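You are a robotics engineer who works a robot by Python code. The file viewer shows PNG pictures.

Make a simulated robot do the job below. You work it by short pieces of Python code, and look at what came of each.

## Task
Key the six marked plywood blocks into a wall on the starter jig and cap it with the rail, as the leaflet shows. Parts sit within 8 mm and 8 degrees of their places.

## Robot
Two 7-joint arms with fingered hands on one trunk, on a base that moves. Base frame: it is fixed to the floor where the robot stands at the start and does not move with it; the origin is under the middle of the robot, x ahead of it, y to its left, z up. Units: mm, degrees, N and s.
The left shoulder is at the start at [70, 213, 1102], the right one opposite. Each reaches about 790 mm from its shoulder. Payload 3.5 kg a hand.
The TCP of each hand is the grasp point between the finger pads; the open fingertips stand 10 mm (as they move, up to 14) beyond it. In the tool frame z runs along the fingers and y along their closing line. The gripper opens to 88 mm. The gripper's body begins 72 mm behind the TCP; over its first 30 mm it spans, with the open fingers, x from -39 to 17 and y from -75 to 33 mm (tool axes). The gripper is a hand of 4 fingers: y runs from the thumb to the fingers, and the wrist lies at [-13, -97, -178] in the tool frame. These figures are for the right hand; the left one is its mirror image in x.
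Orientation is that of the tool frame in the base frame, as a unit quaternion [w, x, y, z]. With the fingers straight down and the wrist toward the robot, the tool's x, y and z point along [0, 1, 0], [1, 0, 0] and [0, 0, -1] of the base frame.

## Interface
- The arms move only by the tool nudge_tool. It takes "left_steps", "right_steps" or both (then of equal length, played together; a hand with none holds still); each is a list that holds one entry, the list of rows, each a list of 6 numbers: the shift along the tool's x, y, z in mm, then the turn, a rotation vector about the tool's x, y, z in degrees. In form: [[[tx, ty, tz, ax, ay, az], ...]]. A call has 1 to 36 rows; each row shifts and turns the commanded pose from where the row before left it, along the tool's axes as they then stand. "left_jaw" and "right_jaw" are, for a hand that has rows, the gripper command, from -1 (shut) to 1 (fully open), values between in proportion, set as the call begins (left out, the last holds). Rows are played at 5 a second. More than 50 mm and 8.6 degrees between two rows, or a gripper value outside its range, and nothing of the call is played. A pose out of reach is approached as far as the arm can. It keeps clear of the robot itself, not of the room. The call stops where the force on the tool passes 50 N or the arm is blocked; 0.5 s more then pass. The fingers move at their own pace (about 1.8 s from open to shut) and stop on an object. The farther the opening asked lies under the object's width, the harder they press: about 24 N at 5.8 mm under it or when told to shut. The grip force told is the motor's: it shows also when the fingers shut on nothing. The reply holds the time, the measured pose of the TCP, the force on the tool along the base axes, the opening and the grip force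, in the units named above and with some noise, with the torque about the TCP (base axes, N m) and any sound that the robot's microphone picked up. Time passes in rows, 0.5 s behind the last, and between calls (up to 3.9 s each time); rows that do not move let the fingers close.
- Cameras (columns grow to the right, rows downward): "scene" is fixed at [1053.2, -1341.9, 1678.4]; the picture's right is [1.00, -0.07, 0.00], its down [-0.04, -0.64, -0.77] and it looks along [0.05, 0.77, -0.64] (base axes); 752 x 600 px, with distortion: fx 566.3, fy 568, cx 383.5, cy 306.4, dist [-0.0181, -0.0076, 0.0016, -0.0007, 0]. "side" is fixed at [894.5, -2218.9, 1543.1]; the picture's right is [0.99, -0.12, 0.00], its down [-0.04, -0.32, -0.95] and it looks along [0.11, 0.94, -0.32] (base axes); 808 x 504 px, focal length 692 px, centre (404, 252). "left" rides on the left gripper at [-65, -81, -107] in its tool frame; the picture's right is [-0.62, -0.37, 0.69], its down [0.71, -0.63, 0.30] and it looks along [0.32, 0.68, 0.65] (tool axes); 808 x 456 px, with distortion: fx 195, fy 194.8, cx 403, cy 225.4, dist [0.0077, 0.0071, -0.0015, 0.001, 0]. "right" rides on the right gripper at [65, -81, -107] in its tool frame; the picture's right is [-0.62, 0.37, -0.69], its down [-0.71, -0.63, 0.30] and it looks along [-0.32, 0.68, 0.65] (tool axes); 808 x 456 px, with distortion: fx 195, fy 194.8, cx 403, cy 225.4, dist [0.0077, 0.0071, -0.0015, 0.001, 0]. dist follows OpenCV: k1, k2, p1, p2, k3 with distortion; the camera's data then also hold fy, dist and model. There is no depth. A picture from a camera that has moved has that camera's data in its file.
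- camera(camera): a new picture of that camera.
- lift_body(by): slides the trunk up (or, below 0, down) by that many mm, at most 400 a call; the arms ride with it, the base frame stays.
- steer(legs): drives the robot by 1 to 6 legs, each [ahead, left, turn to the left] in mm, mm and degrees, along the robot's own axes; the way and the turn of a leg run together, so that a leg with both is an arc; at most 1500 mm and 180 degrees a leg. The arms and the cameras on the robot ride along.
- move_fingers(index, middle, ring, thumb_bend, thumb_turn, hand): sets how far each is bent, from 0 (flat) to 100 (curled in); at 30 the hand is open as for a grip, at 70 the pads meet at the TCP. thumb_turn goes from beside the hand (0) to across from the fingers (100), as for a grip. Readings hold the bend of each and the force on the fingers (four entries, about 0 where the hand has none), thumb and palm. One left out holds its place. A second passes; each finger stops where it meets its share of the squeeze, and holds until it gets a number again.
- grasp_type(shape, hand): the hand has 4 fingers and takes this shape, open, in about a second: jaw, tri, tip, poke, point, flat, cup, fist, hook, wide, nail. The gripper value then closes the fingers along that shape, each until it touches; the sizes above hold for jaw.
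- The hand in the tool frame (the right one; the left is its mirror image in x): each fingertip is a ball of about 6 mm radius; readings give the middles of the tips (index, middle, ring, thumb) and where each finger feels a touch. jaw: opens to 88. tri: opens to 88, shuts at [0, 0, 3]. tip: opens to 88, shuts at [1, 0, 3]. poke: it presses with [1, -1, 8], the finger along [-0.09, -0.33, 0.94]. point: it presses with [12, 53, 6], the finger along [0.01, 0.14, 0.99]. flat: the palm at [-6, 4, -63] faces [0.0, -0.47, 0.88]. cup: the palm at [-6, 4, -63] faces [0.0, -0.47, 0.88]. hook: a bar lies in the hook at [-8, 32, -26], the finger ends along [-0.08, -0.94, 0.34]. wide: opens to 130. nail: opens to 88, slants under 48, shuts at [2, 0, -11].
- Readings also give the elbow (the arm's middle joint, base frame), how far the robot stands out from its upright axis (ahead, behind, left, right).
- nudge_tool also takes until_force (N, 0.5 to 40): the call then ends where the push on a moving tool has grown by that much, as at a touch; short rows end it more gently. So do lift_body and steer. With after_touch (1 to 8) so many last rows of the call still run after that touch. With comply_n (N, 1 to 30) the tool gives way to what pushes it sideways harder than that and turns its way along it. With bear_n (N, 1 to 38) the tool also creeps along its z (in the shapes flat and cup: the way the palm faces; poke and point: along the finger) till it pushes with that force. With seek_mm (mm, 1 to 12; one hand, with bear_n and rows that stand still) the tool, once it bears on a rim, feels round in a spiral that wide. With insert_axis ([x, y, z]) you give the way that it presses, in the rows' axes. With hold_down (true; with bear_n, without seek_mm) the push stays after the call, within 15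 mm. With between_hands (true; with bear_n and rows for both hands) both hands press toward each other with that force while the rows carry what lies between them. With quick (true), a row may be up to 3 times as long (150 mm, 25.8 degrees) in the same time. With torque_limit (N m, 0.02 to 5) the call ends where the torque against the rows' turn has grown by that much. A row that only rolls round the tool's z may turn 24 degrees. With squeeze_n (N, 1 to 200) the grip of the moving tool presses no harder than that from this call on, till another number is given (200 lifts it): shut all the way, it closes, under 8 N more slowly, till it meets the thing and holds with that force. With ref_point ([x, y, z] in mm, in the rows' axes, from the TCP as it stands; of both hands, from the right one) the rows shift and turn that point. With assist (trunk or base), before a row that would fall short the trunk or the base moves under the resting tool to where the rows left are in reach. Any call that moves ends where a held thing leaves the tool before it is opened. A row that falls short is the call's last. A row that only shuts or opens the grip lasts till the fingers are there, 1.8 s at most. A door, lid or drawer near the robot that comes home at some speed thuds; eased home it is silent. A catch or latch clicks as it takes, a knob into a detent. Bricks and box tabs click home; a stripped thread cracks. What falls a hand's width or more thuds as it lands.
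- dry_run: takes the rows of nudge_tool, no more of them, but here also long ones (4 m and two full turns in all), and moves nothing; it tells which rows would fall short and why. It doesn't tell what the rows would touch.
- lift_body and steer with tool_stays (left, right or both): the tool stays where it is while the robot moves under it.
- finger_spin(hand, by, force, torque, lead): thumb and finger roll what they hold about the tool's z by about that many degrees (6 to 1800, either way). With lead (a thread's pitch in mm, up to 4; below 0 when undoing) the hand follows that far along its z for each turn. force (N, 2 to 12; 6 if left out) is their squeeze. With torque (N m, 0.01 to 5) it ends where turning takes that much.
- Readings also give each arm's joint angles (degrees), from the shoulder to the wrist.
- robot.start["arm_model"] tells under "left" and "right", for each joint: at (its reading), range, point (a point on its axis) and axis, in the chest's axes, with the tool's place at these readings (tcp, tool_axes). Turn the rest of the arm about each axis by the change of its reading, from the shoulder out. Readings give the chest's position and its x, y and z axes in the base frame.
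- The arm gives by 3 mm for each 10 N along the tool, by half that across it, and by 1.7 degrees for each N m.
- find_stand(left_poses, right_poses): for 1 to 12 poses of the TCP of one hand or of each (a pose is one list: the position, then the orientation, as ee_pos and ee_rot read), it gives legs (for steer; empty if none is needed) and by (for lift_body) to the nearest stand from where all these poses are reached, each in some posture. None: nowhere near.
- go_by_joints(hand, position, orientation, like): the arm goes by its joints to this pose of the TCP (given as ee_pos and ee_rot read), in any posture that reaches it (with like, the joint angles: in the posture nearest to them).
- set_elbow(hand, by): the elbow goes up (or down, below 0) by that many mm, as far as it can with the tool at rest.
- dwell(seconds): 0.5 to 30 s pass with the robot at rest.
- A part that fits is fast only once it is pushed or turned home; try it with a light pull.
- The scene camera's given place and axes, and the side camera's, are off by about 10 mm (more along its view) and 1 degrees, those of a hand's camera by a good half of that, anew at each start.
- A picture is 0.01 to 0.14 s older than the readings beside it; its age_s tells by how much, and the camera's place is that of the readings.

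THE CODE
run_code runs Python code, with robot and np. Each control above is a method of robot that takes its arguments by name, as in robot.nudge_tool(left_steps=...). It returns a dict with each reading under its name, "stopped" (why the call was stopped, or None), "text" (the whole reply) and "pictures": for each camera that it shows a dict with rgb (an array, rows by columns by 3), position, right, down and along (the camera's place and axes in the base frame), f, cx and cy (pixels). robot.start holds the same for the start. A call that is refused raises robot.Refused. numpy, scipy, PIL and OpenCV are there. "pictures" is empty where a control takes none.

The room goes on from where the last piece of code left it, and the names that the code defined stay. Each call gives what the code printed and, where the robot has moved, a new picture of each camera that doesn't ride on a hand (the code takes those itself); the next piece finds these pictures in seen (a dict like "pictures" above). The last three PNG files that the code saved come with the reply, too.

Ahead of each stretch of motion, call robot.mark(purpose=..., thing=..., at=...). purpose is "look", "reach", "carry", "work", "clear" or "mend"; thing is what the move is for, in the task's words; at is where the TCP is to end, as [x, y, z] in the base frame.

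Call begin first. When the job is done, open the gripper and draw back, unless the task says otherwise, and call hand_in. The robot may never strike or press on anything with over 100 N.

Request:
begin()

```text
The code runs in /workdir/runs/start0.
clock: 0.0
left_ee_pos: [472.2, 159.6, 1000.2]
left_ee_rot: [0.0, 0.707, 0.707, 0.0]
left_force: [0.3, -0.4, 0.6]
left_torque: [0.01, 0.0, -0.02]
left_grip_width: 87.4
left_gripper_force: 0.1
left_shape: jaw
left_bend: [30.0, 30.0, 30.0, 30.0, 97.0]
left_finger forces: [0.0, 0.0, 0.1, 0.0, 0.0, 0.0]
left_fingertips: [[-4.8, 48.5, 2.1], [8.9, 49.8, 3.5], [22.8, 50.6, 0.0], [-0.2, -50.3, 0.8]]
left_joint angles: [166.9, 0.1, 10.6, 126.8, 8.2, -3.5, 6.2]
left_elbow: [163.8, 205.5, 1382.5]
right_ee_pos: [465.6, -190.4, 1010.4]
right_ee_rot: [-0.001, 0.707, 0.707, 0.001]
right_force: [0.0, -1.2, 0.3]
right_torque: [-0.01, 0.0, -0.01]
right_grip_width: 87.5
right_gripper_force: 0.0
right_shape: jaw
right_bend: [30.0, 30.0, 30.0, 30.0, 97.0]
right_finger forces: [0.0, 0.0, 0.0, 0.0, 0.1, 0.0]
right_fingertips: [[5.2, 49.1, 2.0], [-9.0, 50.2, 3.6], [-23.9, 49.7, 0.2], [0.0, -49.5, 0.8]]
right_joint angles: [169.9, 6.2, 7.5, 128.1, 9.8, -5.0, -0.3]
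right_elbow: [151.3, -245.0, 1385.9]
trunk travel left (down, up): [-665.0, 175.0]
robot x, y, heading: [0.4, -3.3, 0.1]
stands out: [537.0, 265.0, 266.0, 294.0]
chest position: [2.4, 0.6, 1101.8]
chest axes: [[1.0, 0.0, -0.0023], [0.0, 1.0, 0.0002], [0.0023, -0.0002, 1.0]]
at 0 s; pictures: scene, side
```

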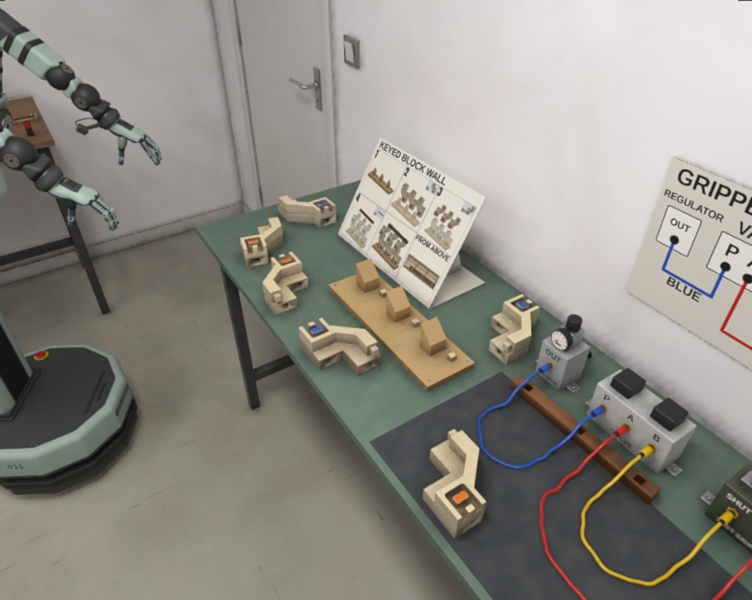

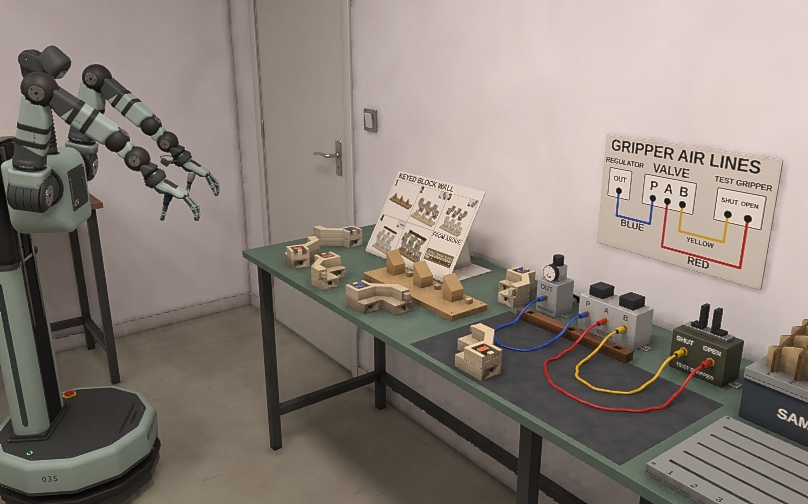

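```python
from PIL import Image
import cv2, os
print(robot.start.keys())
P0=robot.start['pictures']
for k,v in P0.items():
    print(k,{a:b for a,b in v.items() if a!='rgb'})
def crop(im,box,s,name):
    I=Image.fromarray(im).crop(box)
    I=I.resize((int(I.width*s),int(I.height*s)),Image.BICUBIC); I.save(name)
crop(P0['scene']['rgb'],(320,130,500,320),6,'a.png')
crop(P0['side']['rgb'],(350,160,500,290),7,'b.png')
l=robot.camera(camera='left'); r=robot.camera(camera='right')
Image.fromarray(np.vstack([l['pictures']['left']['rgb'],r['pictures']['right']['rgb']])).save('c.png')
print(l['text'])
print(robot.start['arm_model'])
```

```text
dict_keys(['stopped', 'text', 'clock', 'left_ee_pos', 'left_ee_rot', 'left_force', 'left_torque', 'left_grip_width', 'left_gripper_force', 'left_shape', 'left_bend', 'left_finger forces', 'left_fingertips', 'left_joint angles', 'left_elbow', 'right_ee_pos', 'right_ee_rot', 'right_force', 'right_torque', 'right_grip_width', 'right_gripper_force', 'right_shape', 'right_bend', 'right_finger forces', 'right_fingertips', 'right_joint angles', 'right_elbow', 'trunk travel left (down, up)', 'robot x, y, heading', 'stands out', 'chest position', 'chest axes', 'pictures', 'arm_model'])
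scene {'position': array([ 1053.2, -1341.9,  1678.4]), 'right': array([ 0.9977, -0.0682,  0.    ]), 'down': array([-0.0434, -0.6359, -0.7706]), 'along': array([ 0.0525,  0.7688, -0.6374]), 'f': 566.3, 'cx': 383.5, 'cy': 306.4, 'fy': 568.0, 'dist': array([-0.0181, -0.0076,  0.0016, -0.0007,  0.    ]), 'model': 'radial', 'age_s': 0.097}
right {'position': array([ 383.8, -126.8, 1121. ]), 'right': array([ 0.3695, -0.6196,  0.6925]), 'down': array([-0.6295, -0.7151, -0.3039]), 'along': array([ 0.6836, -0.3237, -0.6543]), 'f': 195.0, 'cx': 403.0, 'cy': 225.4, 'fy': 194.8, 'dist': array([ 0.0077,  0.0071, -0.0015,  0.001 ,  0.    ]), 'model': 'radial', 'age_s': 0.03}
left {'position': array([ 390. ,   92.2, 1106.8]), 'right': array([-0.3688, -0.62  , -0.6925]), 'down': array([-0.6293,  0.7149, -0.3049]), 'along': array([ 0.6841,  0.3233, -0.6538]), 'f': 195.0, 'cx': 403.0, 'cy': 225.4, 'fy': 194.8, 'dist': array([ 0.0077,  0.0071, -0.0015,  0.001 ,  0.    ]), 'model': 'radial', 'age_s': 0.031}
side {'position': array([  894.5, -2218.9,  1543.1]), 'right': array([ 0.9931, -0.1175,  0.    ]), 'down': array([-0.0374, -0.3163, -0.9479]), 'along': array([ 0.1114,  0.9414, -0.3185]), 'f': 692.4, 'cx': 404.0, 'cy': 252.0, 'age_s': 0.062}
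taken
{'left': {'at': [166.95, 0.12, 10.62, 126.79, 8.22, -3.55, 6.25], 'range': [[-66.0, 170.0], [-23.0, 147.0], [-147.0, 147.0], [2.0, 144.0], [-84.0, 84.0], [-115.0, 115.0], [-172.0, 172.0]], 'point': [[67.4, 145.6, 0.3], [67.4, 213.1, 0.3], [87.2, 213.3, 86.6], [161.1, 208.4, 281.6], [323.2, 172.3, 132.1], [370.4, 171.8, 77.3], [403.7, 171.8, 33.5]], 'axis': [[0.0, -1.0, 0.0002], [-0.9747, 0.0, 0.2235], [-0.2235, -0.0023, -0.9747], [0.1791, 0.9829, -0.0434], [0.7528, -0.1085, 0.6493], [-0.0867, -0.9941, -0.0657], [-0.6047, 0.0001, 0.7965]], 'slides': [False, False, False, False, False, False, False], 'tcp': [467.9, 159.2, -100.2], 'tool_axes': [[0.0, 1.0, -0.0001], [1.0, 0.0, 0.0036], [0.0036, -0.0001, -1.0]]}, 'right': {'at': [169.91, 6.23, 7.53, 128.14, 9.78, -5.05, -0.29], 'range': [[-66.0, 170.0], [-23.0, 147.0], [-147.0, 147.0], [2.0, 144.0], [-84.0, 84.0], [-115.0, 115.0], [-172.0, 172.0]], 'point': [[67.4, -145.2, 0.3], [67.4, -212.7, 0.4], [82.6, -222.3, 87.0], [146.5, -240.9, 284.7], [314.9, -203.5, 142.7], [363.6, -203.6, 89.2], [396.9, -203.6, 45.5]], 'axis': [[0.0, -1.0, 0.0002], [0.9849, 0.0, -0.173], [0.1719, -0.1084, 0.9791], [-0.1105, 0.9855, 0.1285], [-0.7398, 0.0048, -0.6728], [-0.0039, -1.0, -0.0029], [0.6051, -0.0001, -0.7961]], 'slides': [False, False, False, False, False, False, False], 'tcp': [461.2, -191.0, -88.2], 'tool_axes': [[-0.0002, 1.0, -0.0002], [1.0, 0.0002, 0.0042], [0.0042, -0.0002, -1.0]]}}
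at 0 s; pictures: a.png, b.png, c.png
```

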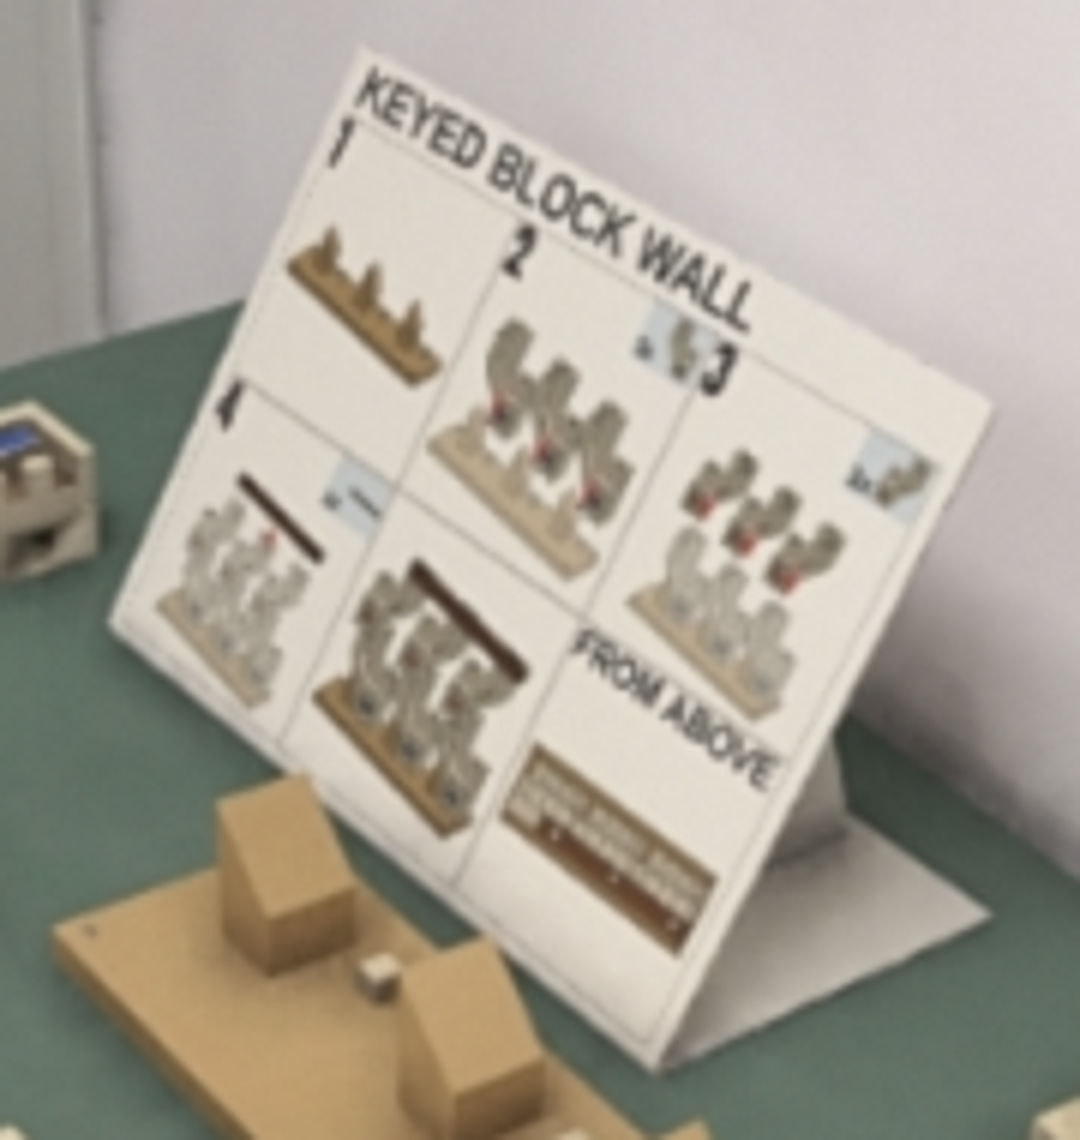

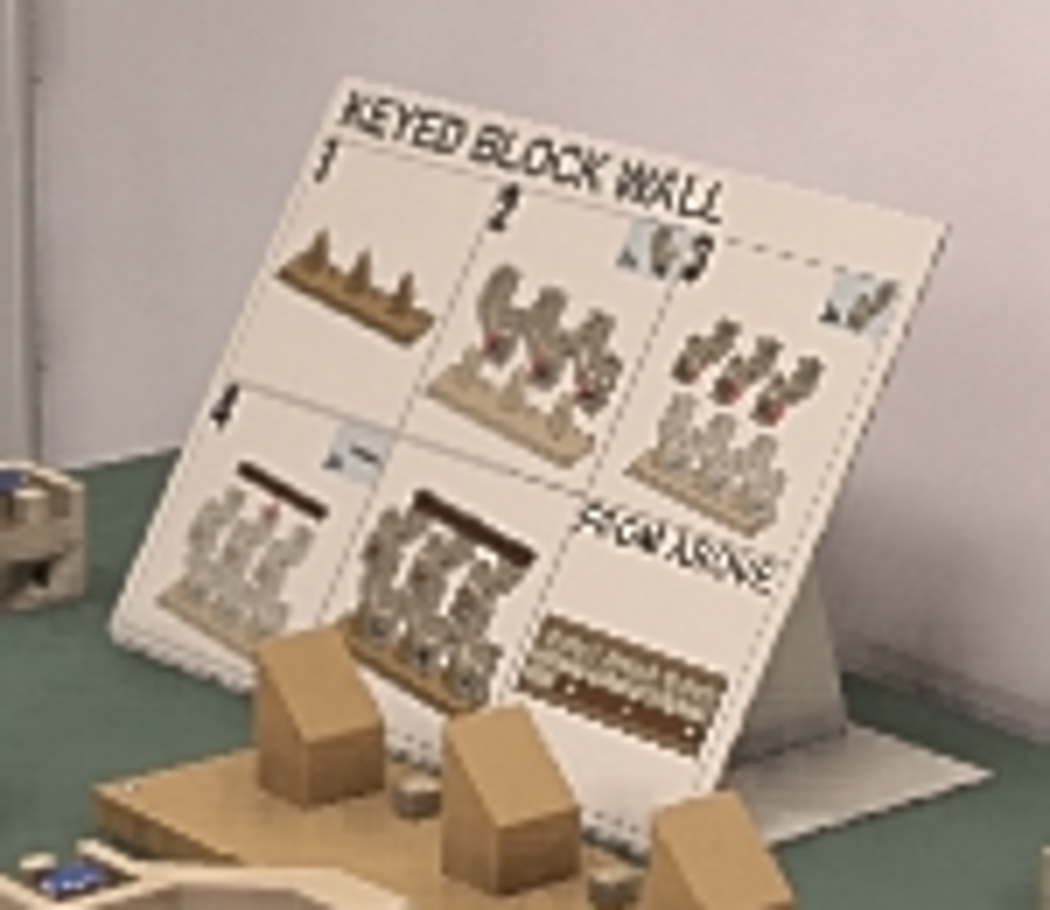

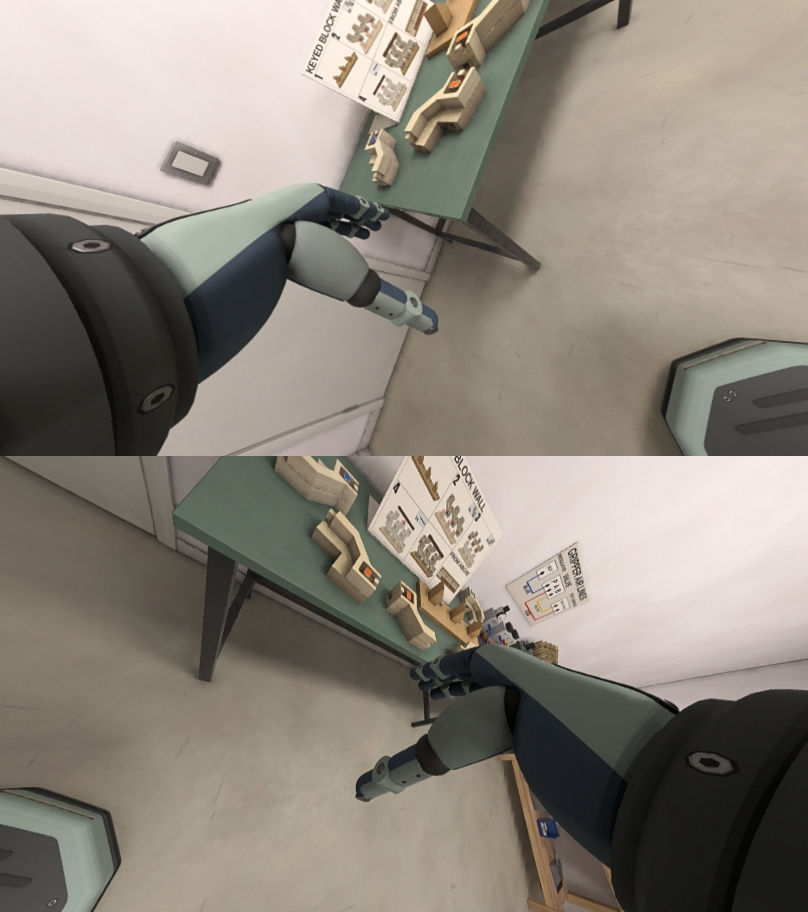

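```python
def avg(cam,n=6):
    ims=[]
    for i in range(n):
        r=robot.camera(camera=cam); p=r['pictures'][cam]; ims.append(p['rgb'].astype(np.float32))
    q=dict(p); q['rgb']=np.clip(np.mean(ims,0)+.5,0,255).astype(np.uint8); q['t']=r['clock']; q['r']={k:v for k,v in r.items() if k!='pictures'}
    return q
S0=avg('scene',10); D0=avg('side',10); L0=avg('left',8); R0=avg('right',8)
print(S0['t'],R0['t'])
def crop(im,box,s,name=None,grid=0):
    if isinstance(im,dict): im=im['rgb']
    x0,y0,x1,y1=box
    M=np.array([[s,0,-(x0)*s],[0,s,-(y0)*s]],float)  # out = s*(px-x0), px = pixel index coordinate
    I=cv2.warpAffine(im,M,(int((x1-x0)*s),int((y1-y0)*s)),flags=cv2.INTER_CUBIC)
    if grid:
        for x in range(int(np.ceil(x0/grid))*grid,x1,grid):
            cv2.line(I,(int((x-x0)*s),0),(int((x-x0)*s),8),(255,255,0),1); cv2.putText(I,str(x),(int((x-x0)*s)-12,22),0,.4,(255,255,0),1)
        for y in range(int(np.ceil(y0/grid))*grid,y1,grid):
            cv2.line(I,(0,int((y-y0)*s)),(8,int((y-y0)*s)),(255,255,0),1); cv2.putText(I,str(y),(10,int((y-y0)*s)+4),0,.4,(255,255,0),1)
    if name: Image.fromarray(I).save(name)
    return I
crop(S0,(225,180,405,390),6,'a.png',10)
crop(S0,(400,280,560,550),5,'b.png',10)
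crop(D0,(275,215,545,390),5,'c.png',10)
```

```text
Traceback (most recent call last):
  File "code2", line 8, in <module>
    S0=avg('scene',10); D0=avg('side',10); L0=avg('left',8); R0=avg('right',8)
  File "code2", line 6, in avg
    q=dict(p); q['rgb']=np.clip(np.mean(ims,0)+.5,0,255).astype(np.uint8); q['t']=r['clock']; q['r']={k:v for k,v in r.items() if k!='pictures'}
                                                                                  ~^^^^^^^^^
KeyError: 'clock'
at 0 s; pictures: none, as the robot has not moved
```

```python
def avg(cam,n=6):
    ims=[]
    for i in range(n):
        r=robot.camera(camera=cam); p=r['pictures'][cam]; ims.append(p['rgb'].astype(np.float32))
    q=dict(p); q['rgb']=np.clip(np.mean(ims,0)+.5,0,255).astype(np.uint8)
    return q
S0=avg('scene',10); D0=avg('side',10); L0=avg('left',8); R0=avg('right',8)
def crop(im,box,s,name=None,grid=0):
    if isinstance(im,dict): im=im['rgb']
    x0,y0,x1,y1=box
    M=np.array([[s,0,-(x0)*s],[0,s,-(y0)*s]],float)  # out = s*(px-x0), px = pixel index coordinate
    I=cv2.warpAffine(im,M,(int((x1-x0)*s),int((y1-y0)*s)),flags=cv2.INTER_CUBIC)
    if grid:
        for x in range(int(np.ceil(x0/grid))*grid,x1,grid):
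            cv2.line(I,(int((x-x0)*s),0),(int((x-x0)*s),8),(255,255,0),1); cv2.putText(I,str(x),(int((x-x0)*s)-12,22),0,.4,(255,255,0),1)
        for y in range(int(np.ceil(y0/grid))*grid,y1,grid):
            cv2.line(I,(0,int((y-y0)*s)),(8,int((y-y0)*s)),(255,255,0),1); cv2.putText(I,str(y),(10,int((y-y0)*s)+4),0,.4,(255,255,0),1)
    if name: Image.fromarray(I).save(name)
    return I
crop(S0,(225,180,405,390),6,'a.png',10)
crop(S0,(400,280,560,550),5,'b.png',10)
crop(D0,(275,215,545,390),5,'c.png',10)
```

```text
at 0 s; pictures: a.png, b.png, c.png
```

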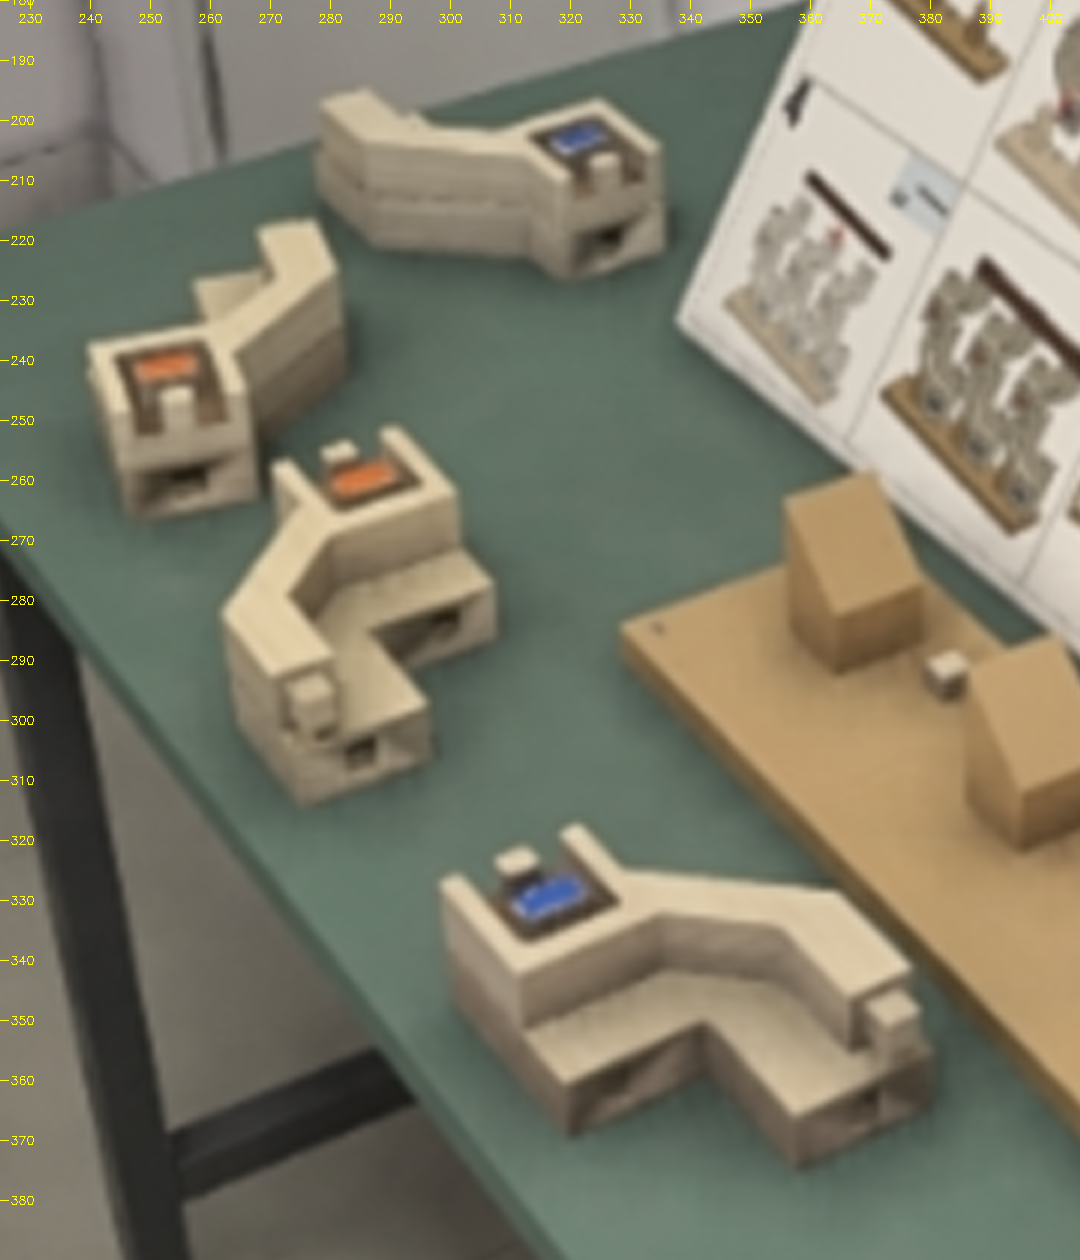

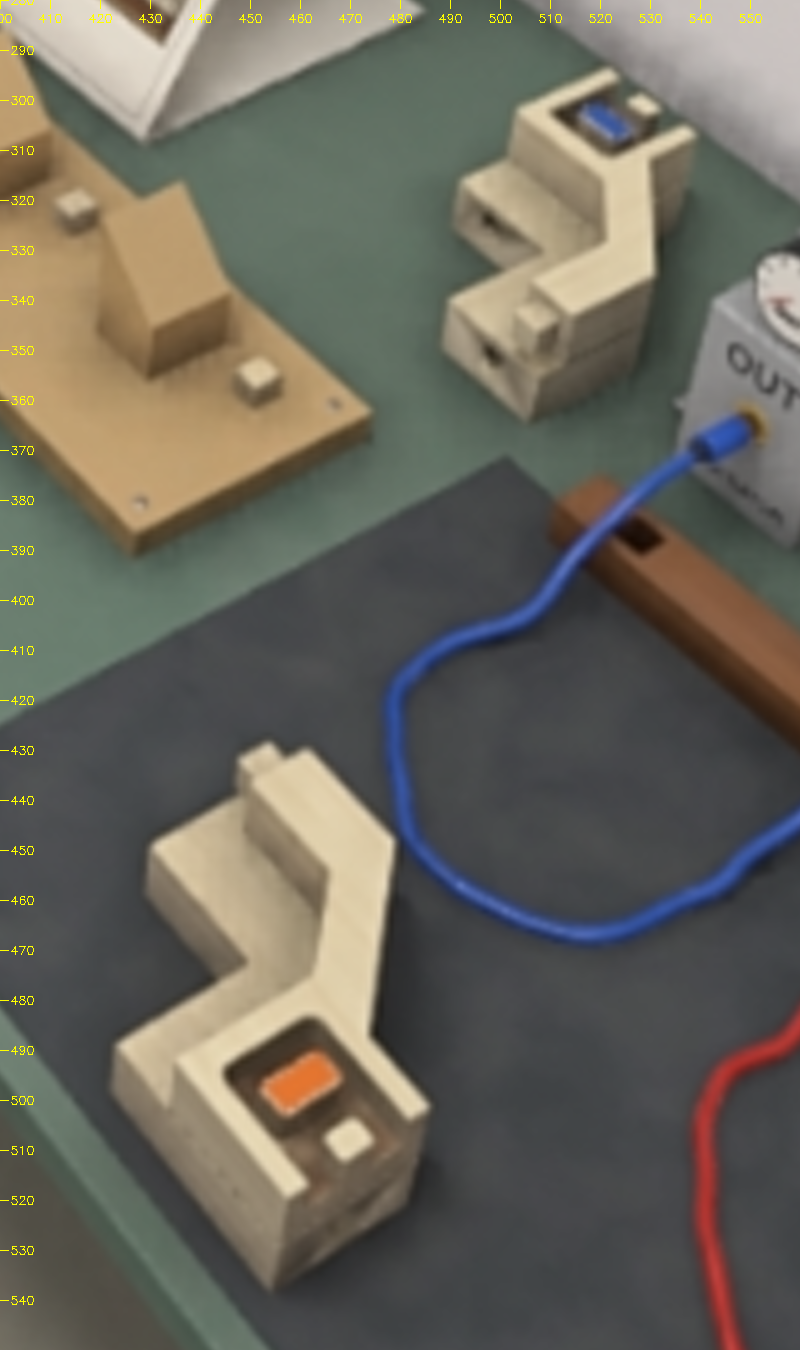

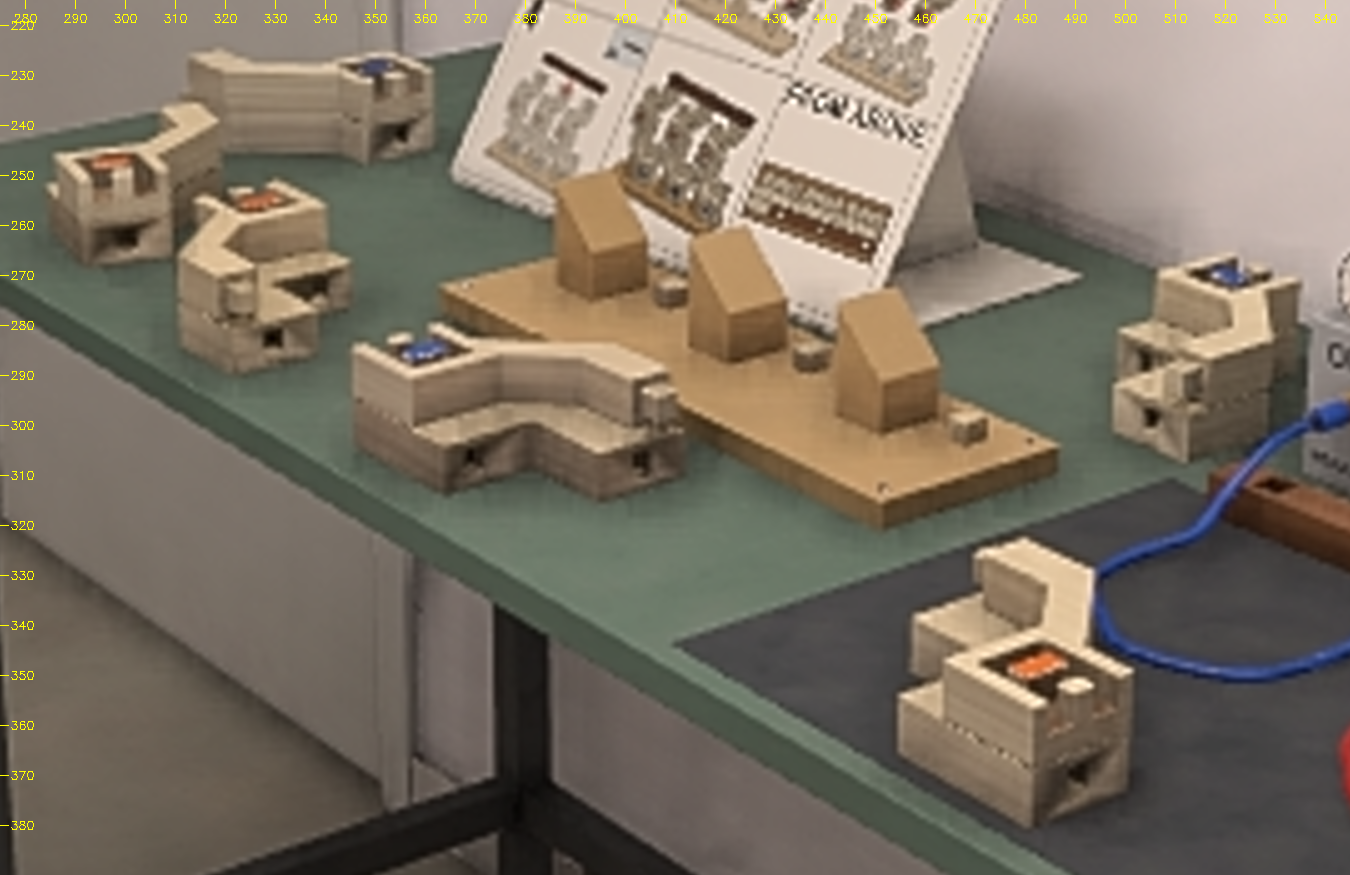

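```python
crop(S0,(470,300,752,600),4,'a.png',20)
crop(D0,(480,240,760,420),5,'b.png',20)
a=crop(L0,(290,0,540,200),4); b=crop(R0,(260,0,510,200),4)
Image.fromarray(np.vstack([a,b])).save('c.png')
```

```text
at 0 s; pictures: a.png, b.png, c.png
```

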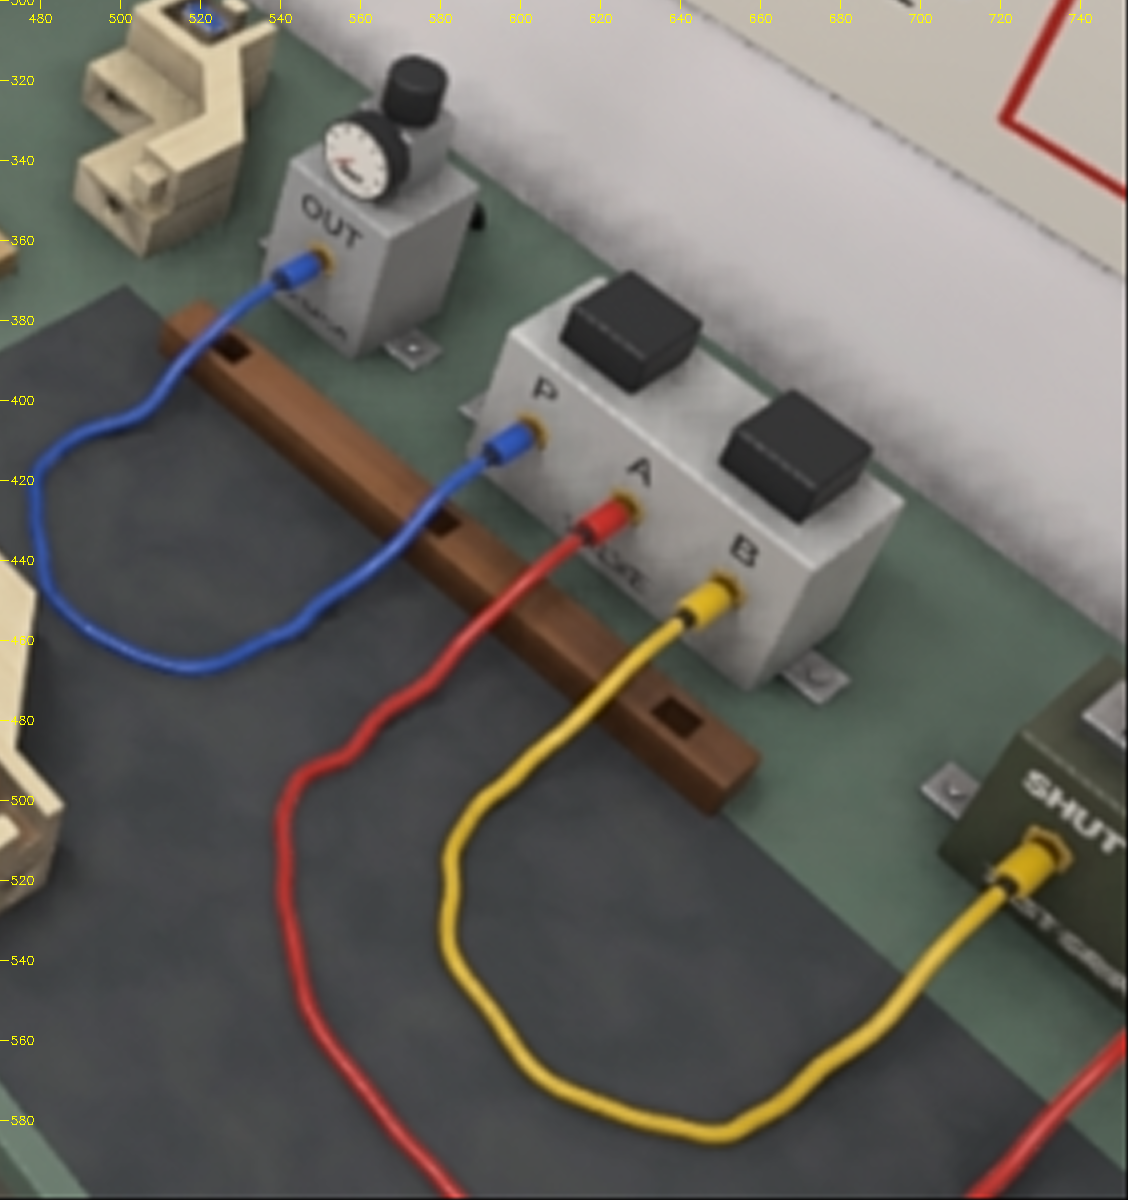

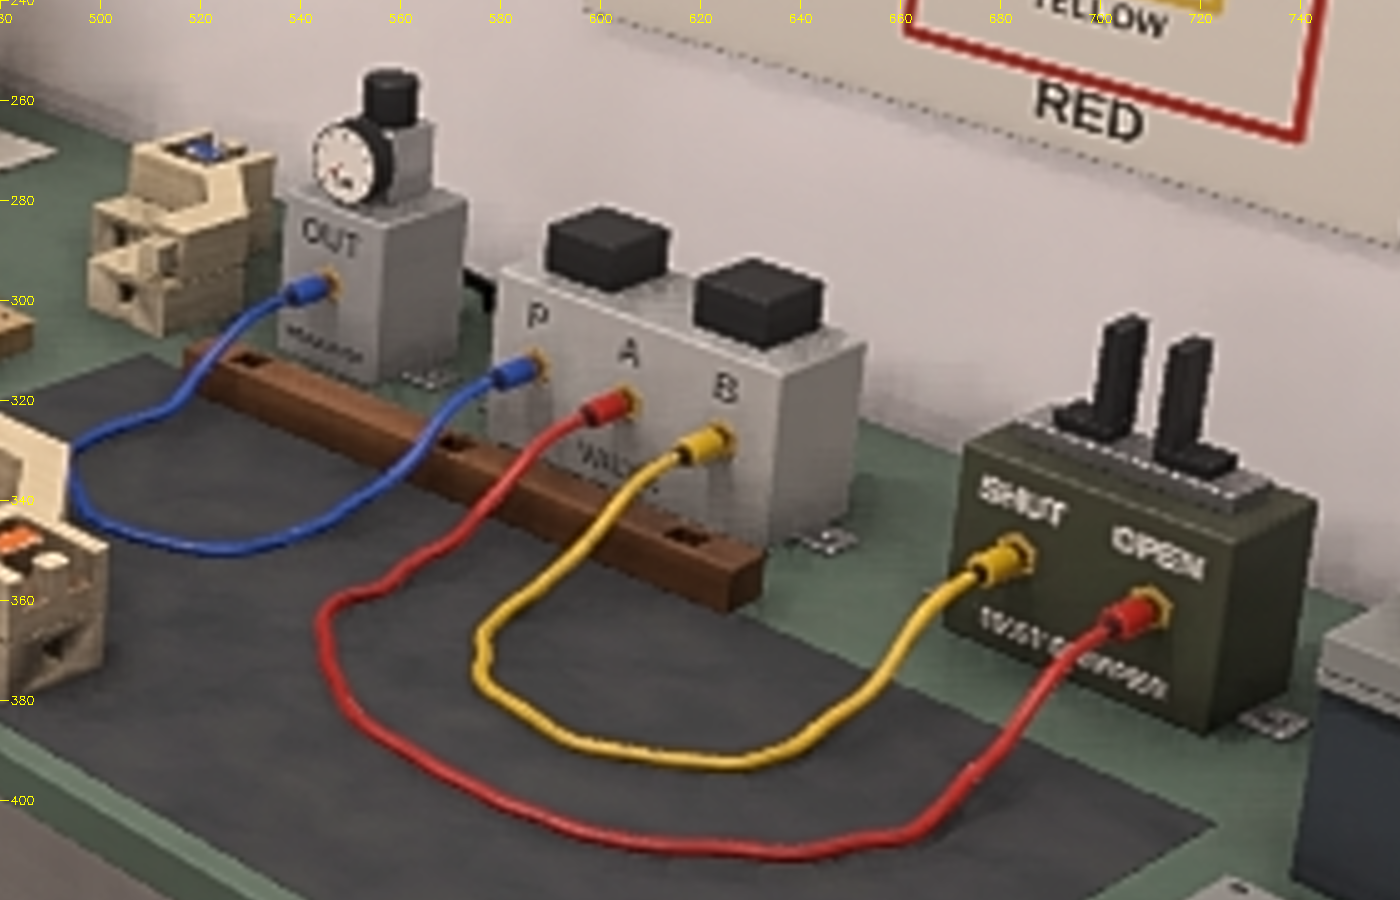

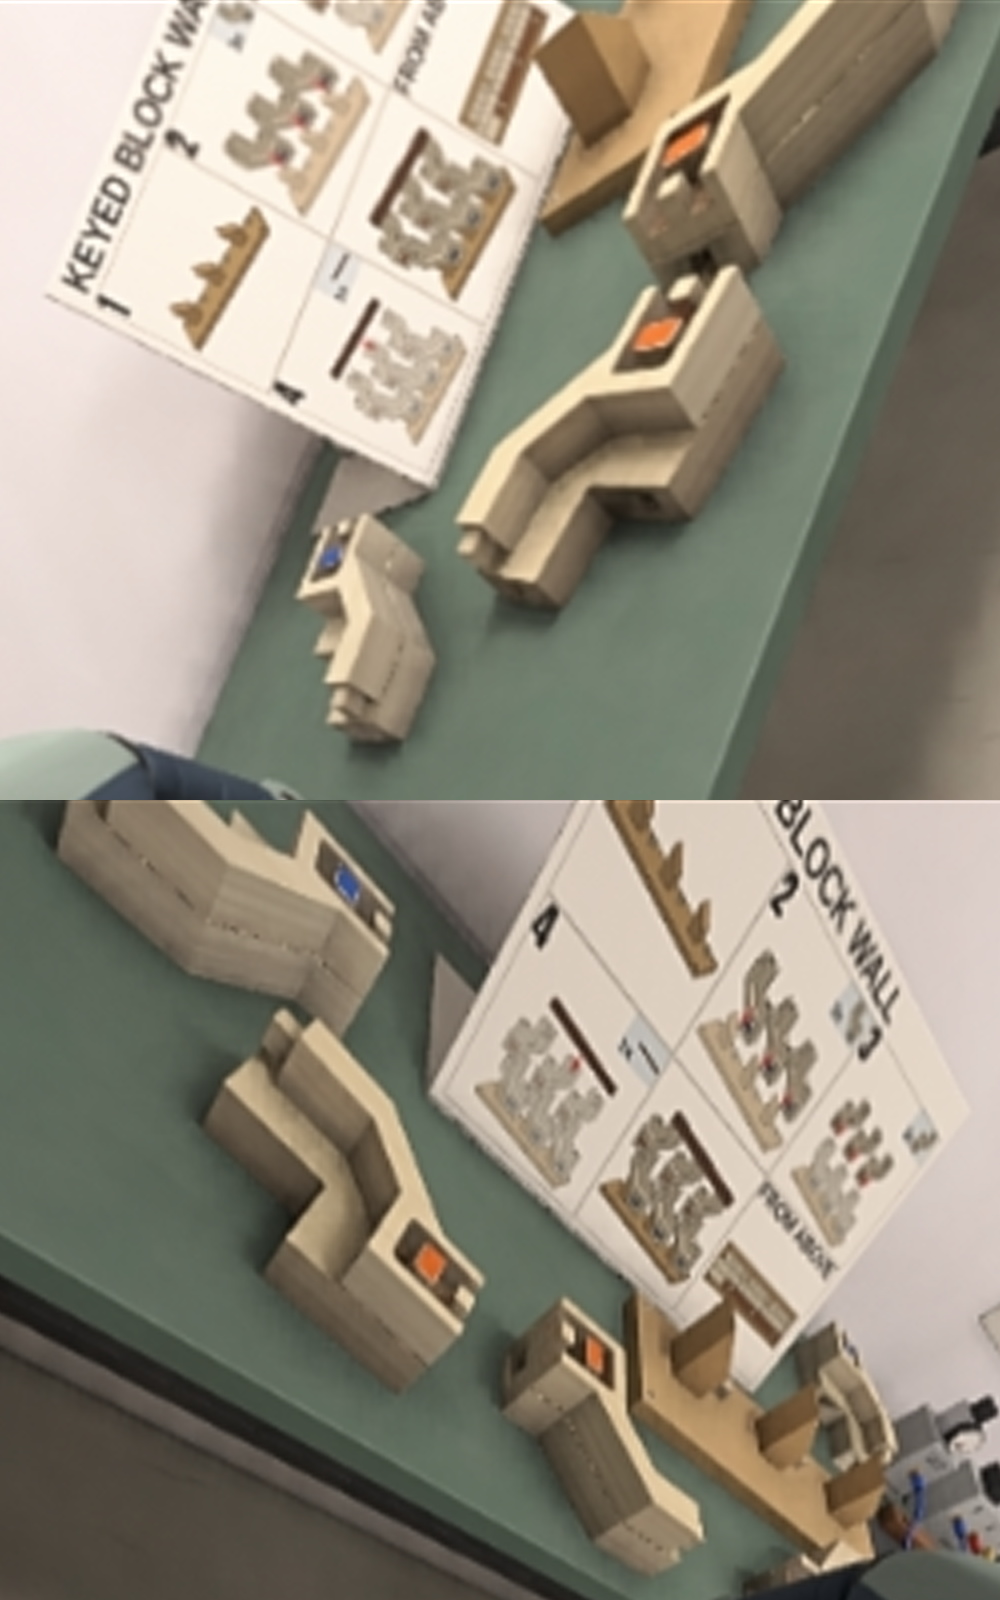

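```python
from scipy.spatial.transform import Rotation as Rot
from scipy.optimize import least_squares
np.set_printoptions(precision=1,suppress=True,linewidth=160)
def KD(c):
    K=np.array([[c['f'],0,c['cx']],[0,c.get('fy',c['f']),c['cy']],[0,0,1.]]); D=np.array(c.get('dist',np.zeros(5)),float); return K,D
def Rc(c):
    R=np.array([c['right'],c['down'],c['along']],float); u,s,v=np.linalg.svd(R); return u@v
def proj(c,P):
    P=np.atleast_2d(np.array(P,float)); K,D=KD(c); X=(P-c['position'])@Rc(c).T
    x=X[:,0]/X[:,2]; y=X[:,1]/X[:,2]; r2=x*x+y*y
    k=1+D[0]*r2+D[1]*r2**2+D[4]*r2**3
    xd=x*k+2*D[2]*x*y+D[3]*(r2+2*x*x); yd=y*k+D[2]*(r2+2*y*y)+2*D[3]*x*y
    return np.c_[K[0,0]*xd+K[0,2],K[1,1]*yd+K[1,2]]
def ray(c,uv):
    K,D=KD(c); n=cv2.undistortPointsIter(np.array(uv,float).reshape(-1,1,2),K,D,None,None,(3,100,1e-9)).reshape(-1,2)
    d=np.c_[n,np.ones(len(n))]@Rc(c); d/=np.linalg.norm(d,axis=1)[:,None]; return d
def onz(c,uv,z):
    d=ray(c,uv); t=(z-c['position'][2])/d[:,2]; P=c['position']+d*t[:,None]; return P[0] if len(P)==1 else P
def tri(obs):
    A=np.zeros((3,3)); b=np.zeros(3)
    for c,uv in obs:
        d=ray(c,uv)[0]; M=np.eye(3)-np.outer(d,d); A+=M; b+=M@c['position']
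    P=np.linalg.solve(A,b); return P,[np.round(proj(c,P)[0]-uv,1) for c,uv in obs]
for n,s,d in [('jigL',(328.3,284.2),(363,272.6)),('jigN',(426.6,386.6),(451.6,315.6)),('jigR',(474.6,362),(486.8,304.6)),
 ('matL',(370,441),(409.6,343.8)),('matB',(501.6,371.4),(509.6,310.8)),('tabcorner',(196,229),(243,251)),('railend',(647.3,503.5),(625.6,362.4)),('leafTL',(380.3,137.7),(399,171)),('leafTR',(485.8,197),(485.8,192)),('leafBL',(338,233.7),(365.5,250))]:
    print(n,*tri([(S0,s),(D0,d)]))
# rectified top views
def topview(c,z,x0,x1,y0,y1,s,T=None):
    xs=np.arange(x0,x1,1/s); ys=np.arange(y1,y0,-1/s); X,Y=np.meshgrid(xs,ys)
    P=np.c_[X.ravel(),Y.ravel(),np.full(X.size,z)]
    if T is not None: P=P@T[:3,:3].T+T[:3,3]
    uv=proj(c,P).astype(np.float32)
    bad=((P-c['position'])@c['along'])<1; uv[bad]=-10
    return cv2.remap(c['rgb'],uv[:,0].reshape(X.shape),uv[:,1].reshape(X.shape),cv2.INTER_CUBIC)
Image.fromarray(topview(S0,760,500,1900,-1100,500,.8)).save('a.png')
```

```text
jigL [ 998.4 -178.   792.1] [array([3.1, 0.8]), array([-2.6, -0.7])]
jigN [1209.2 -545.4  793.7] [array([5.3, 0.6]), array([-4.2, -0.2])]
jigR [1323.2 -475.9  789.7] [array([4.4, 0.2]), array([-3.5,  0.1])]
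matL [1083.1 -662.   775.4] [array([5. , 0.8]), array([-3.9, -0.5])]
matB [1382.8 -494.3  775.2] [array([5.1, 0.1]), array([-4. ,  0.3])]
tabcorner [597.3 145.3 773.5] [array([2.2, 1.1]), array([-1.7, -1. ])]
railend [1570.9 -829.2  775.4] [array([ 7.7, -0.3]), array([-5.4,  1.4])]
leafTL [1151.7  149.6 1042.3] [array([2. , 0.5]), array([-1.5, -0.4])]
leafTR [1376.6 -197.4 1042.3] [array([ 3.8, -0.1]), array([-2.9,  0.2])]
leafBL [1023.6   80.5  780.3] [array([2.5, 0.7]), array([-2.1, -0.6])]
at 0 s; pictures: a.png
```

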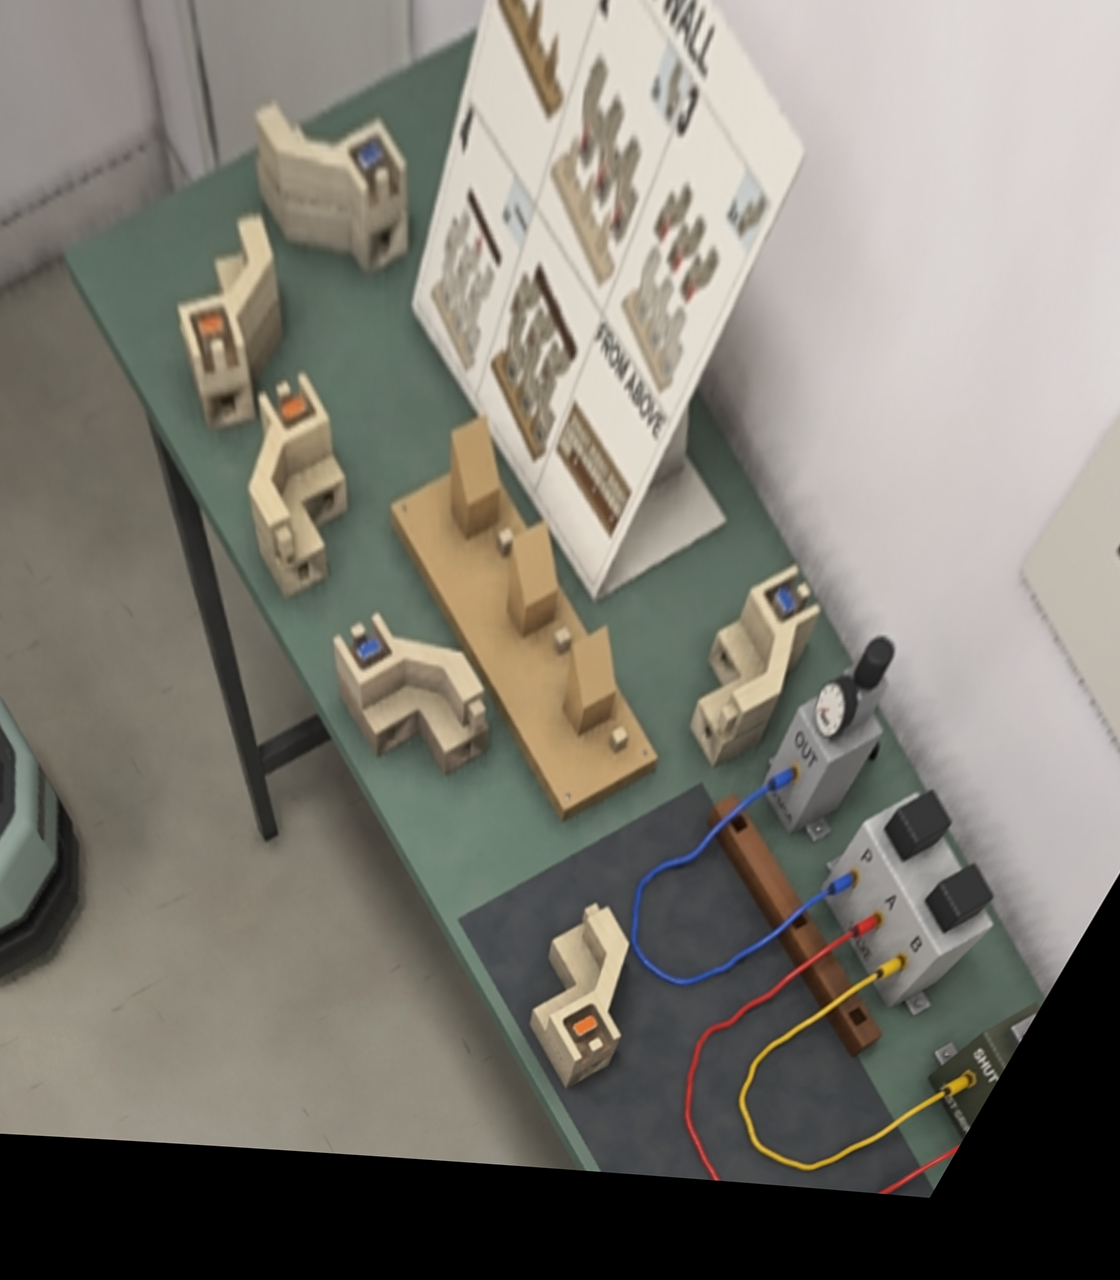

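```python
def rect(c,pts,W=1400,H=1000):
    Hm=cv2.getPerspectiveTransform(np.float32(pts),np.float32([[0,0],[W,0],[W,H],[0,H]]))
    return cv2.warpPerspective(c['rgb'],Hm,(W,H),flags=cv2.INTER_LANCZOS4)
a=rect(S0,[(379.8,137.3),(485.3,196.6),(429.3,308.3),(337.5,233.5)])
Image.fromarray(a).save('a.png')
crop(L0,(290,0,450,130),8,'b.png',10)
crop(R0,(350,0,510,160),7,'c.png',10)
```

```text
at 0 s; pictures: a.png, b.png, c.png
```

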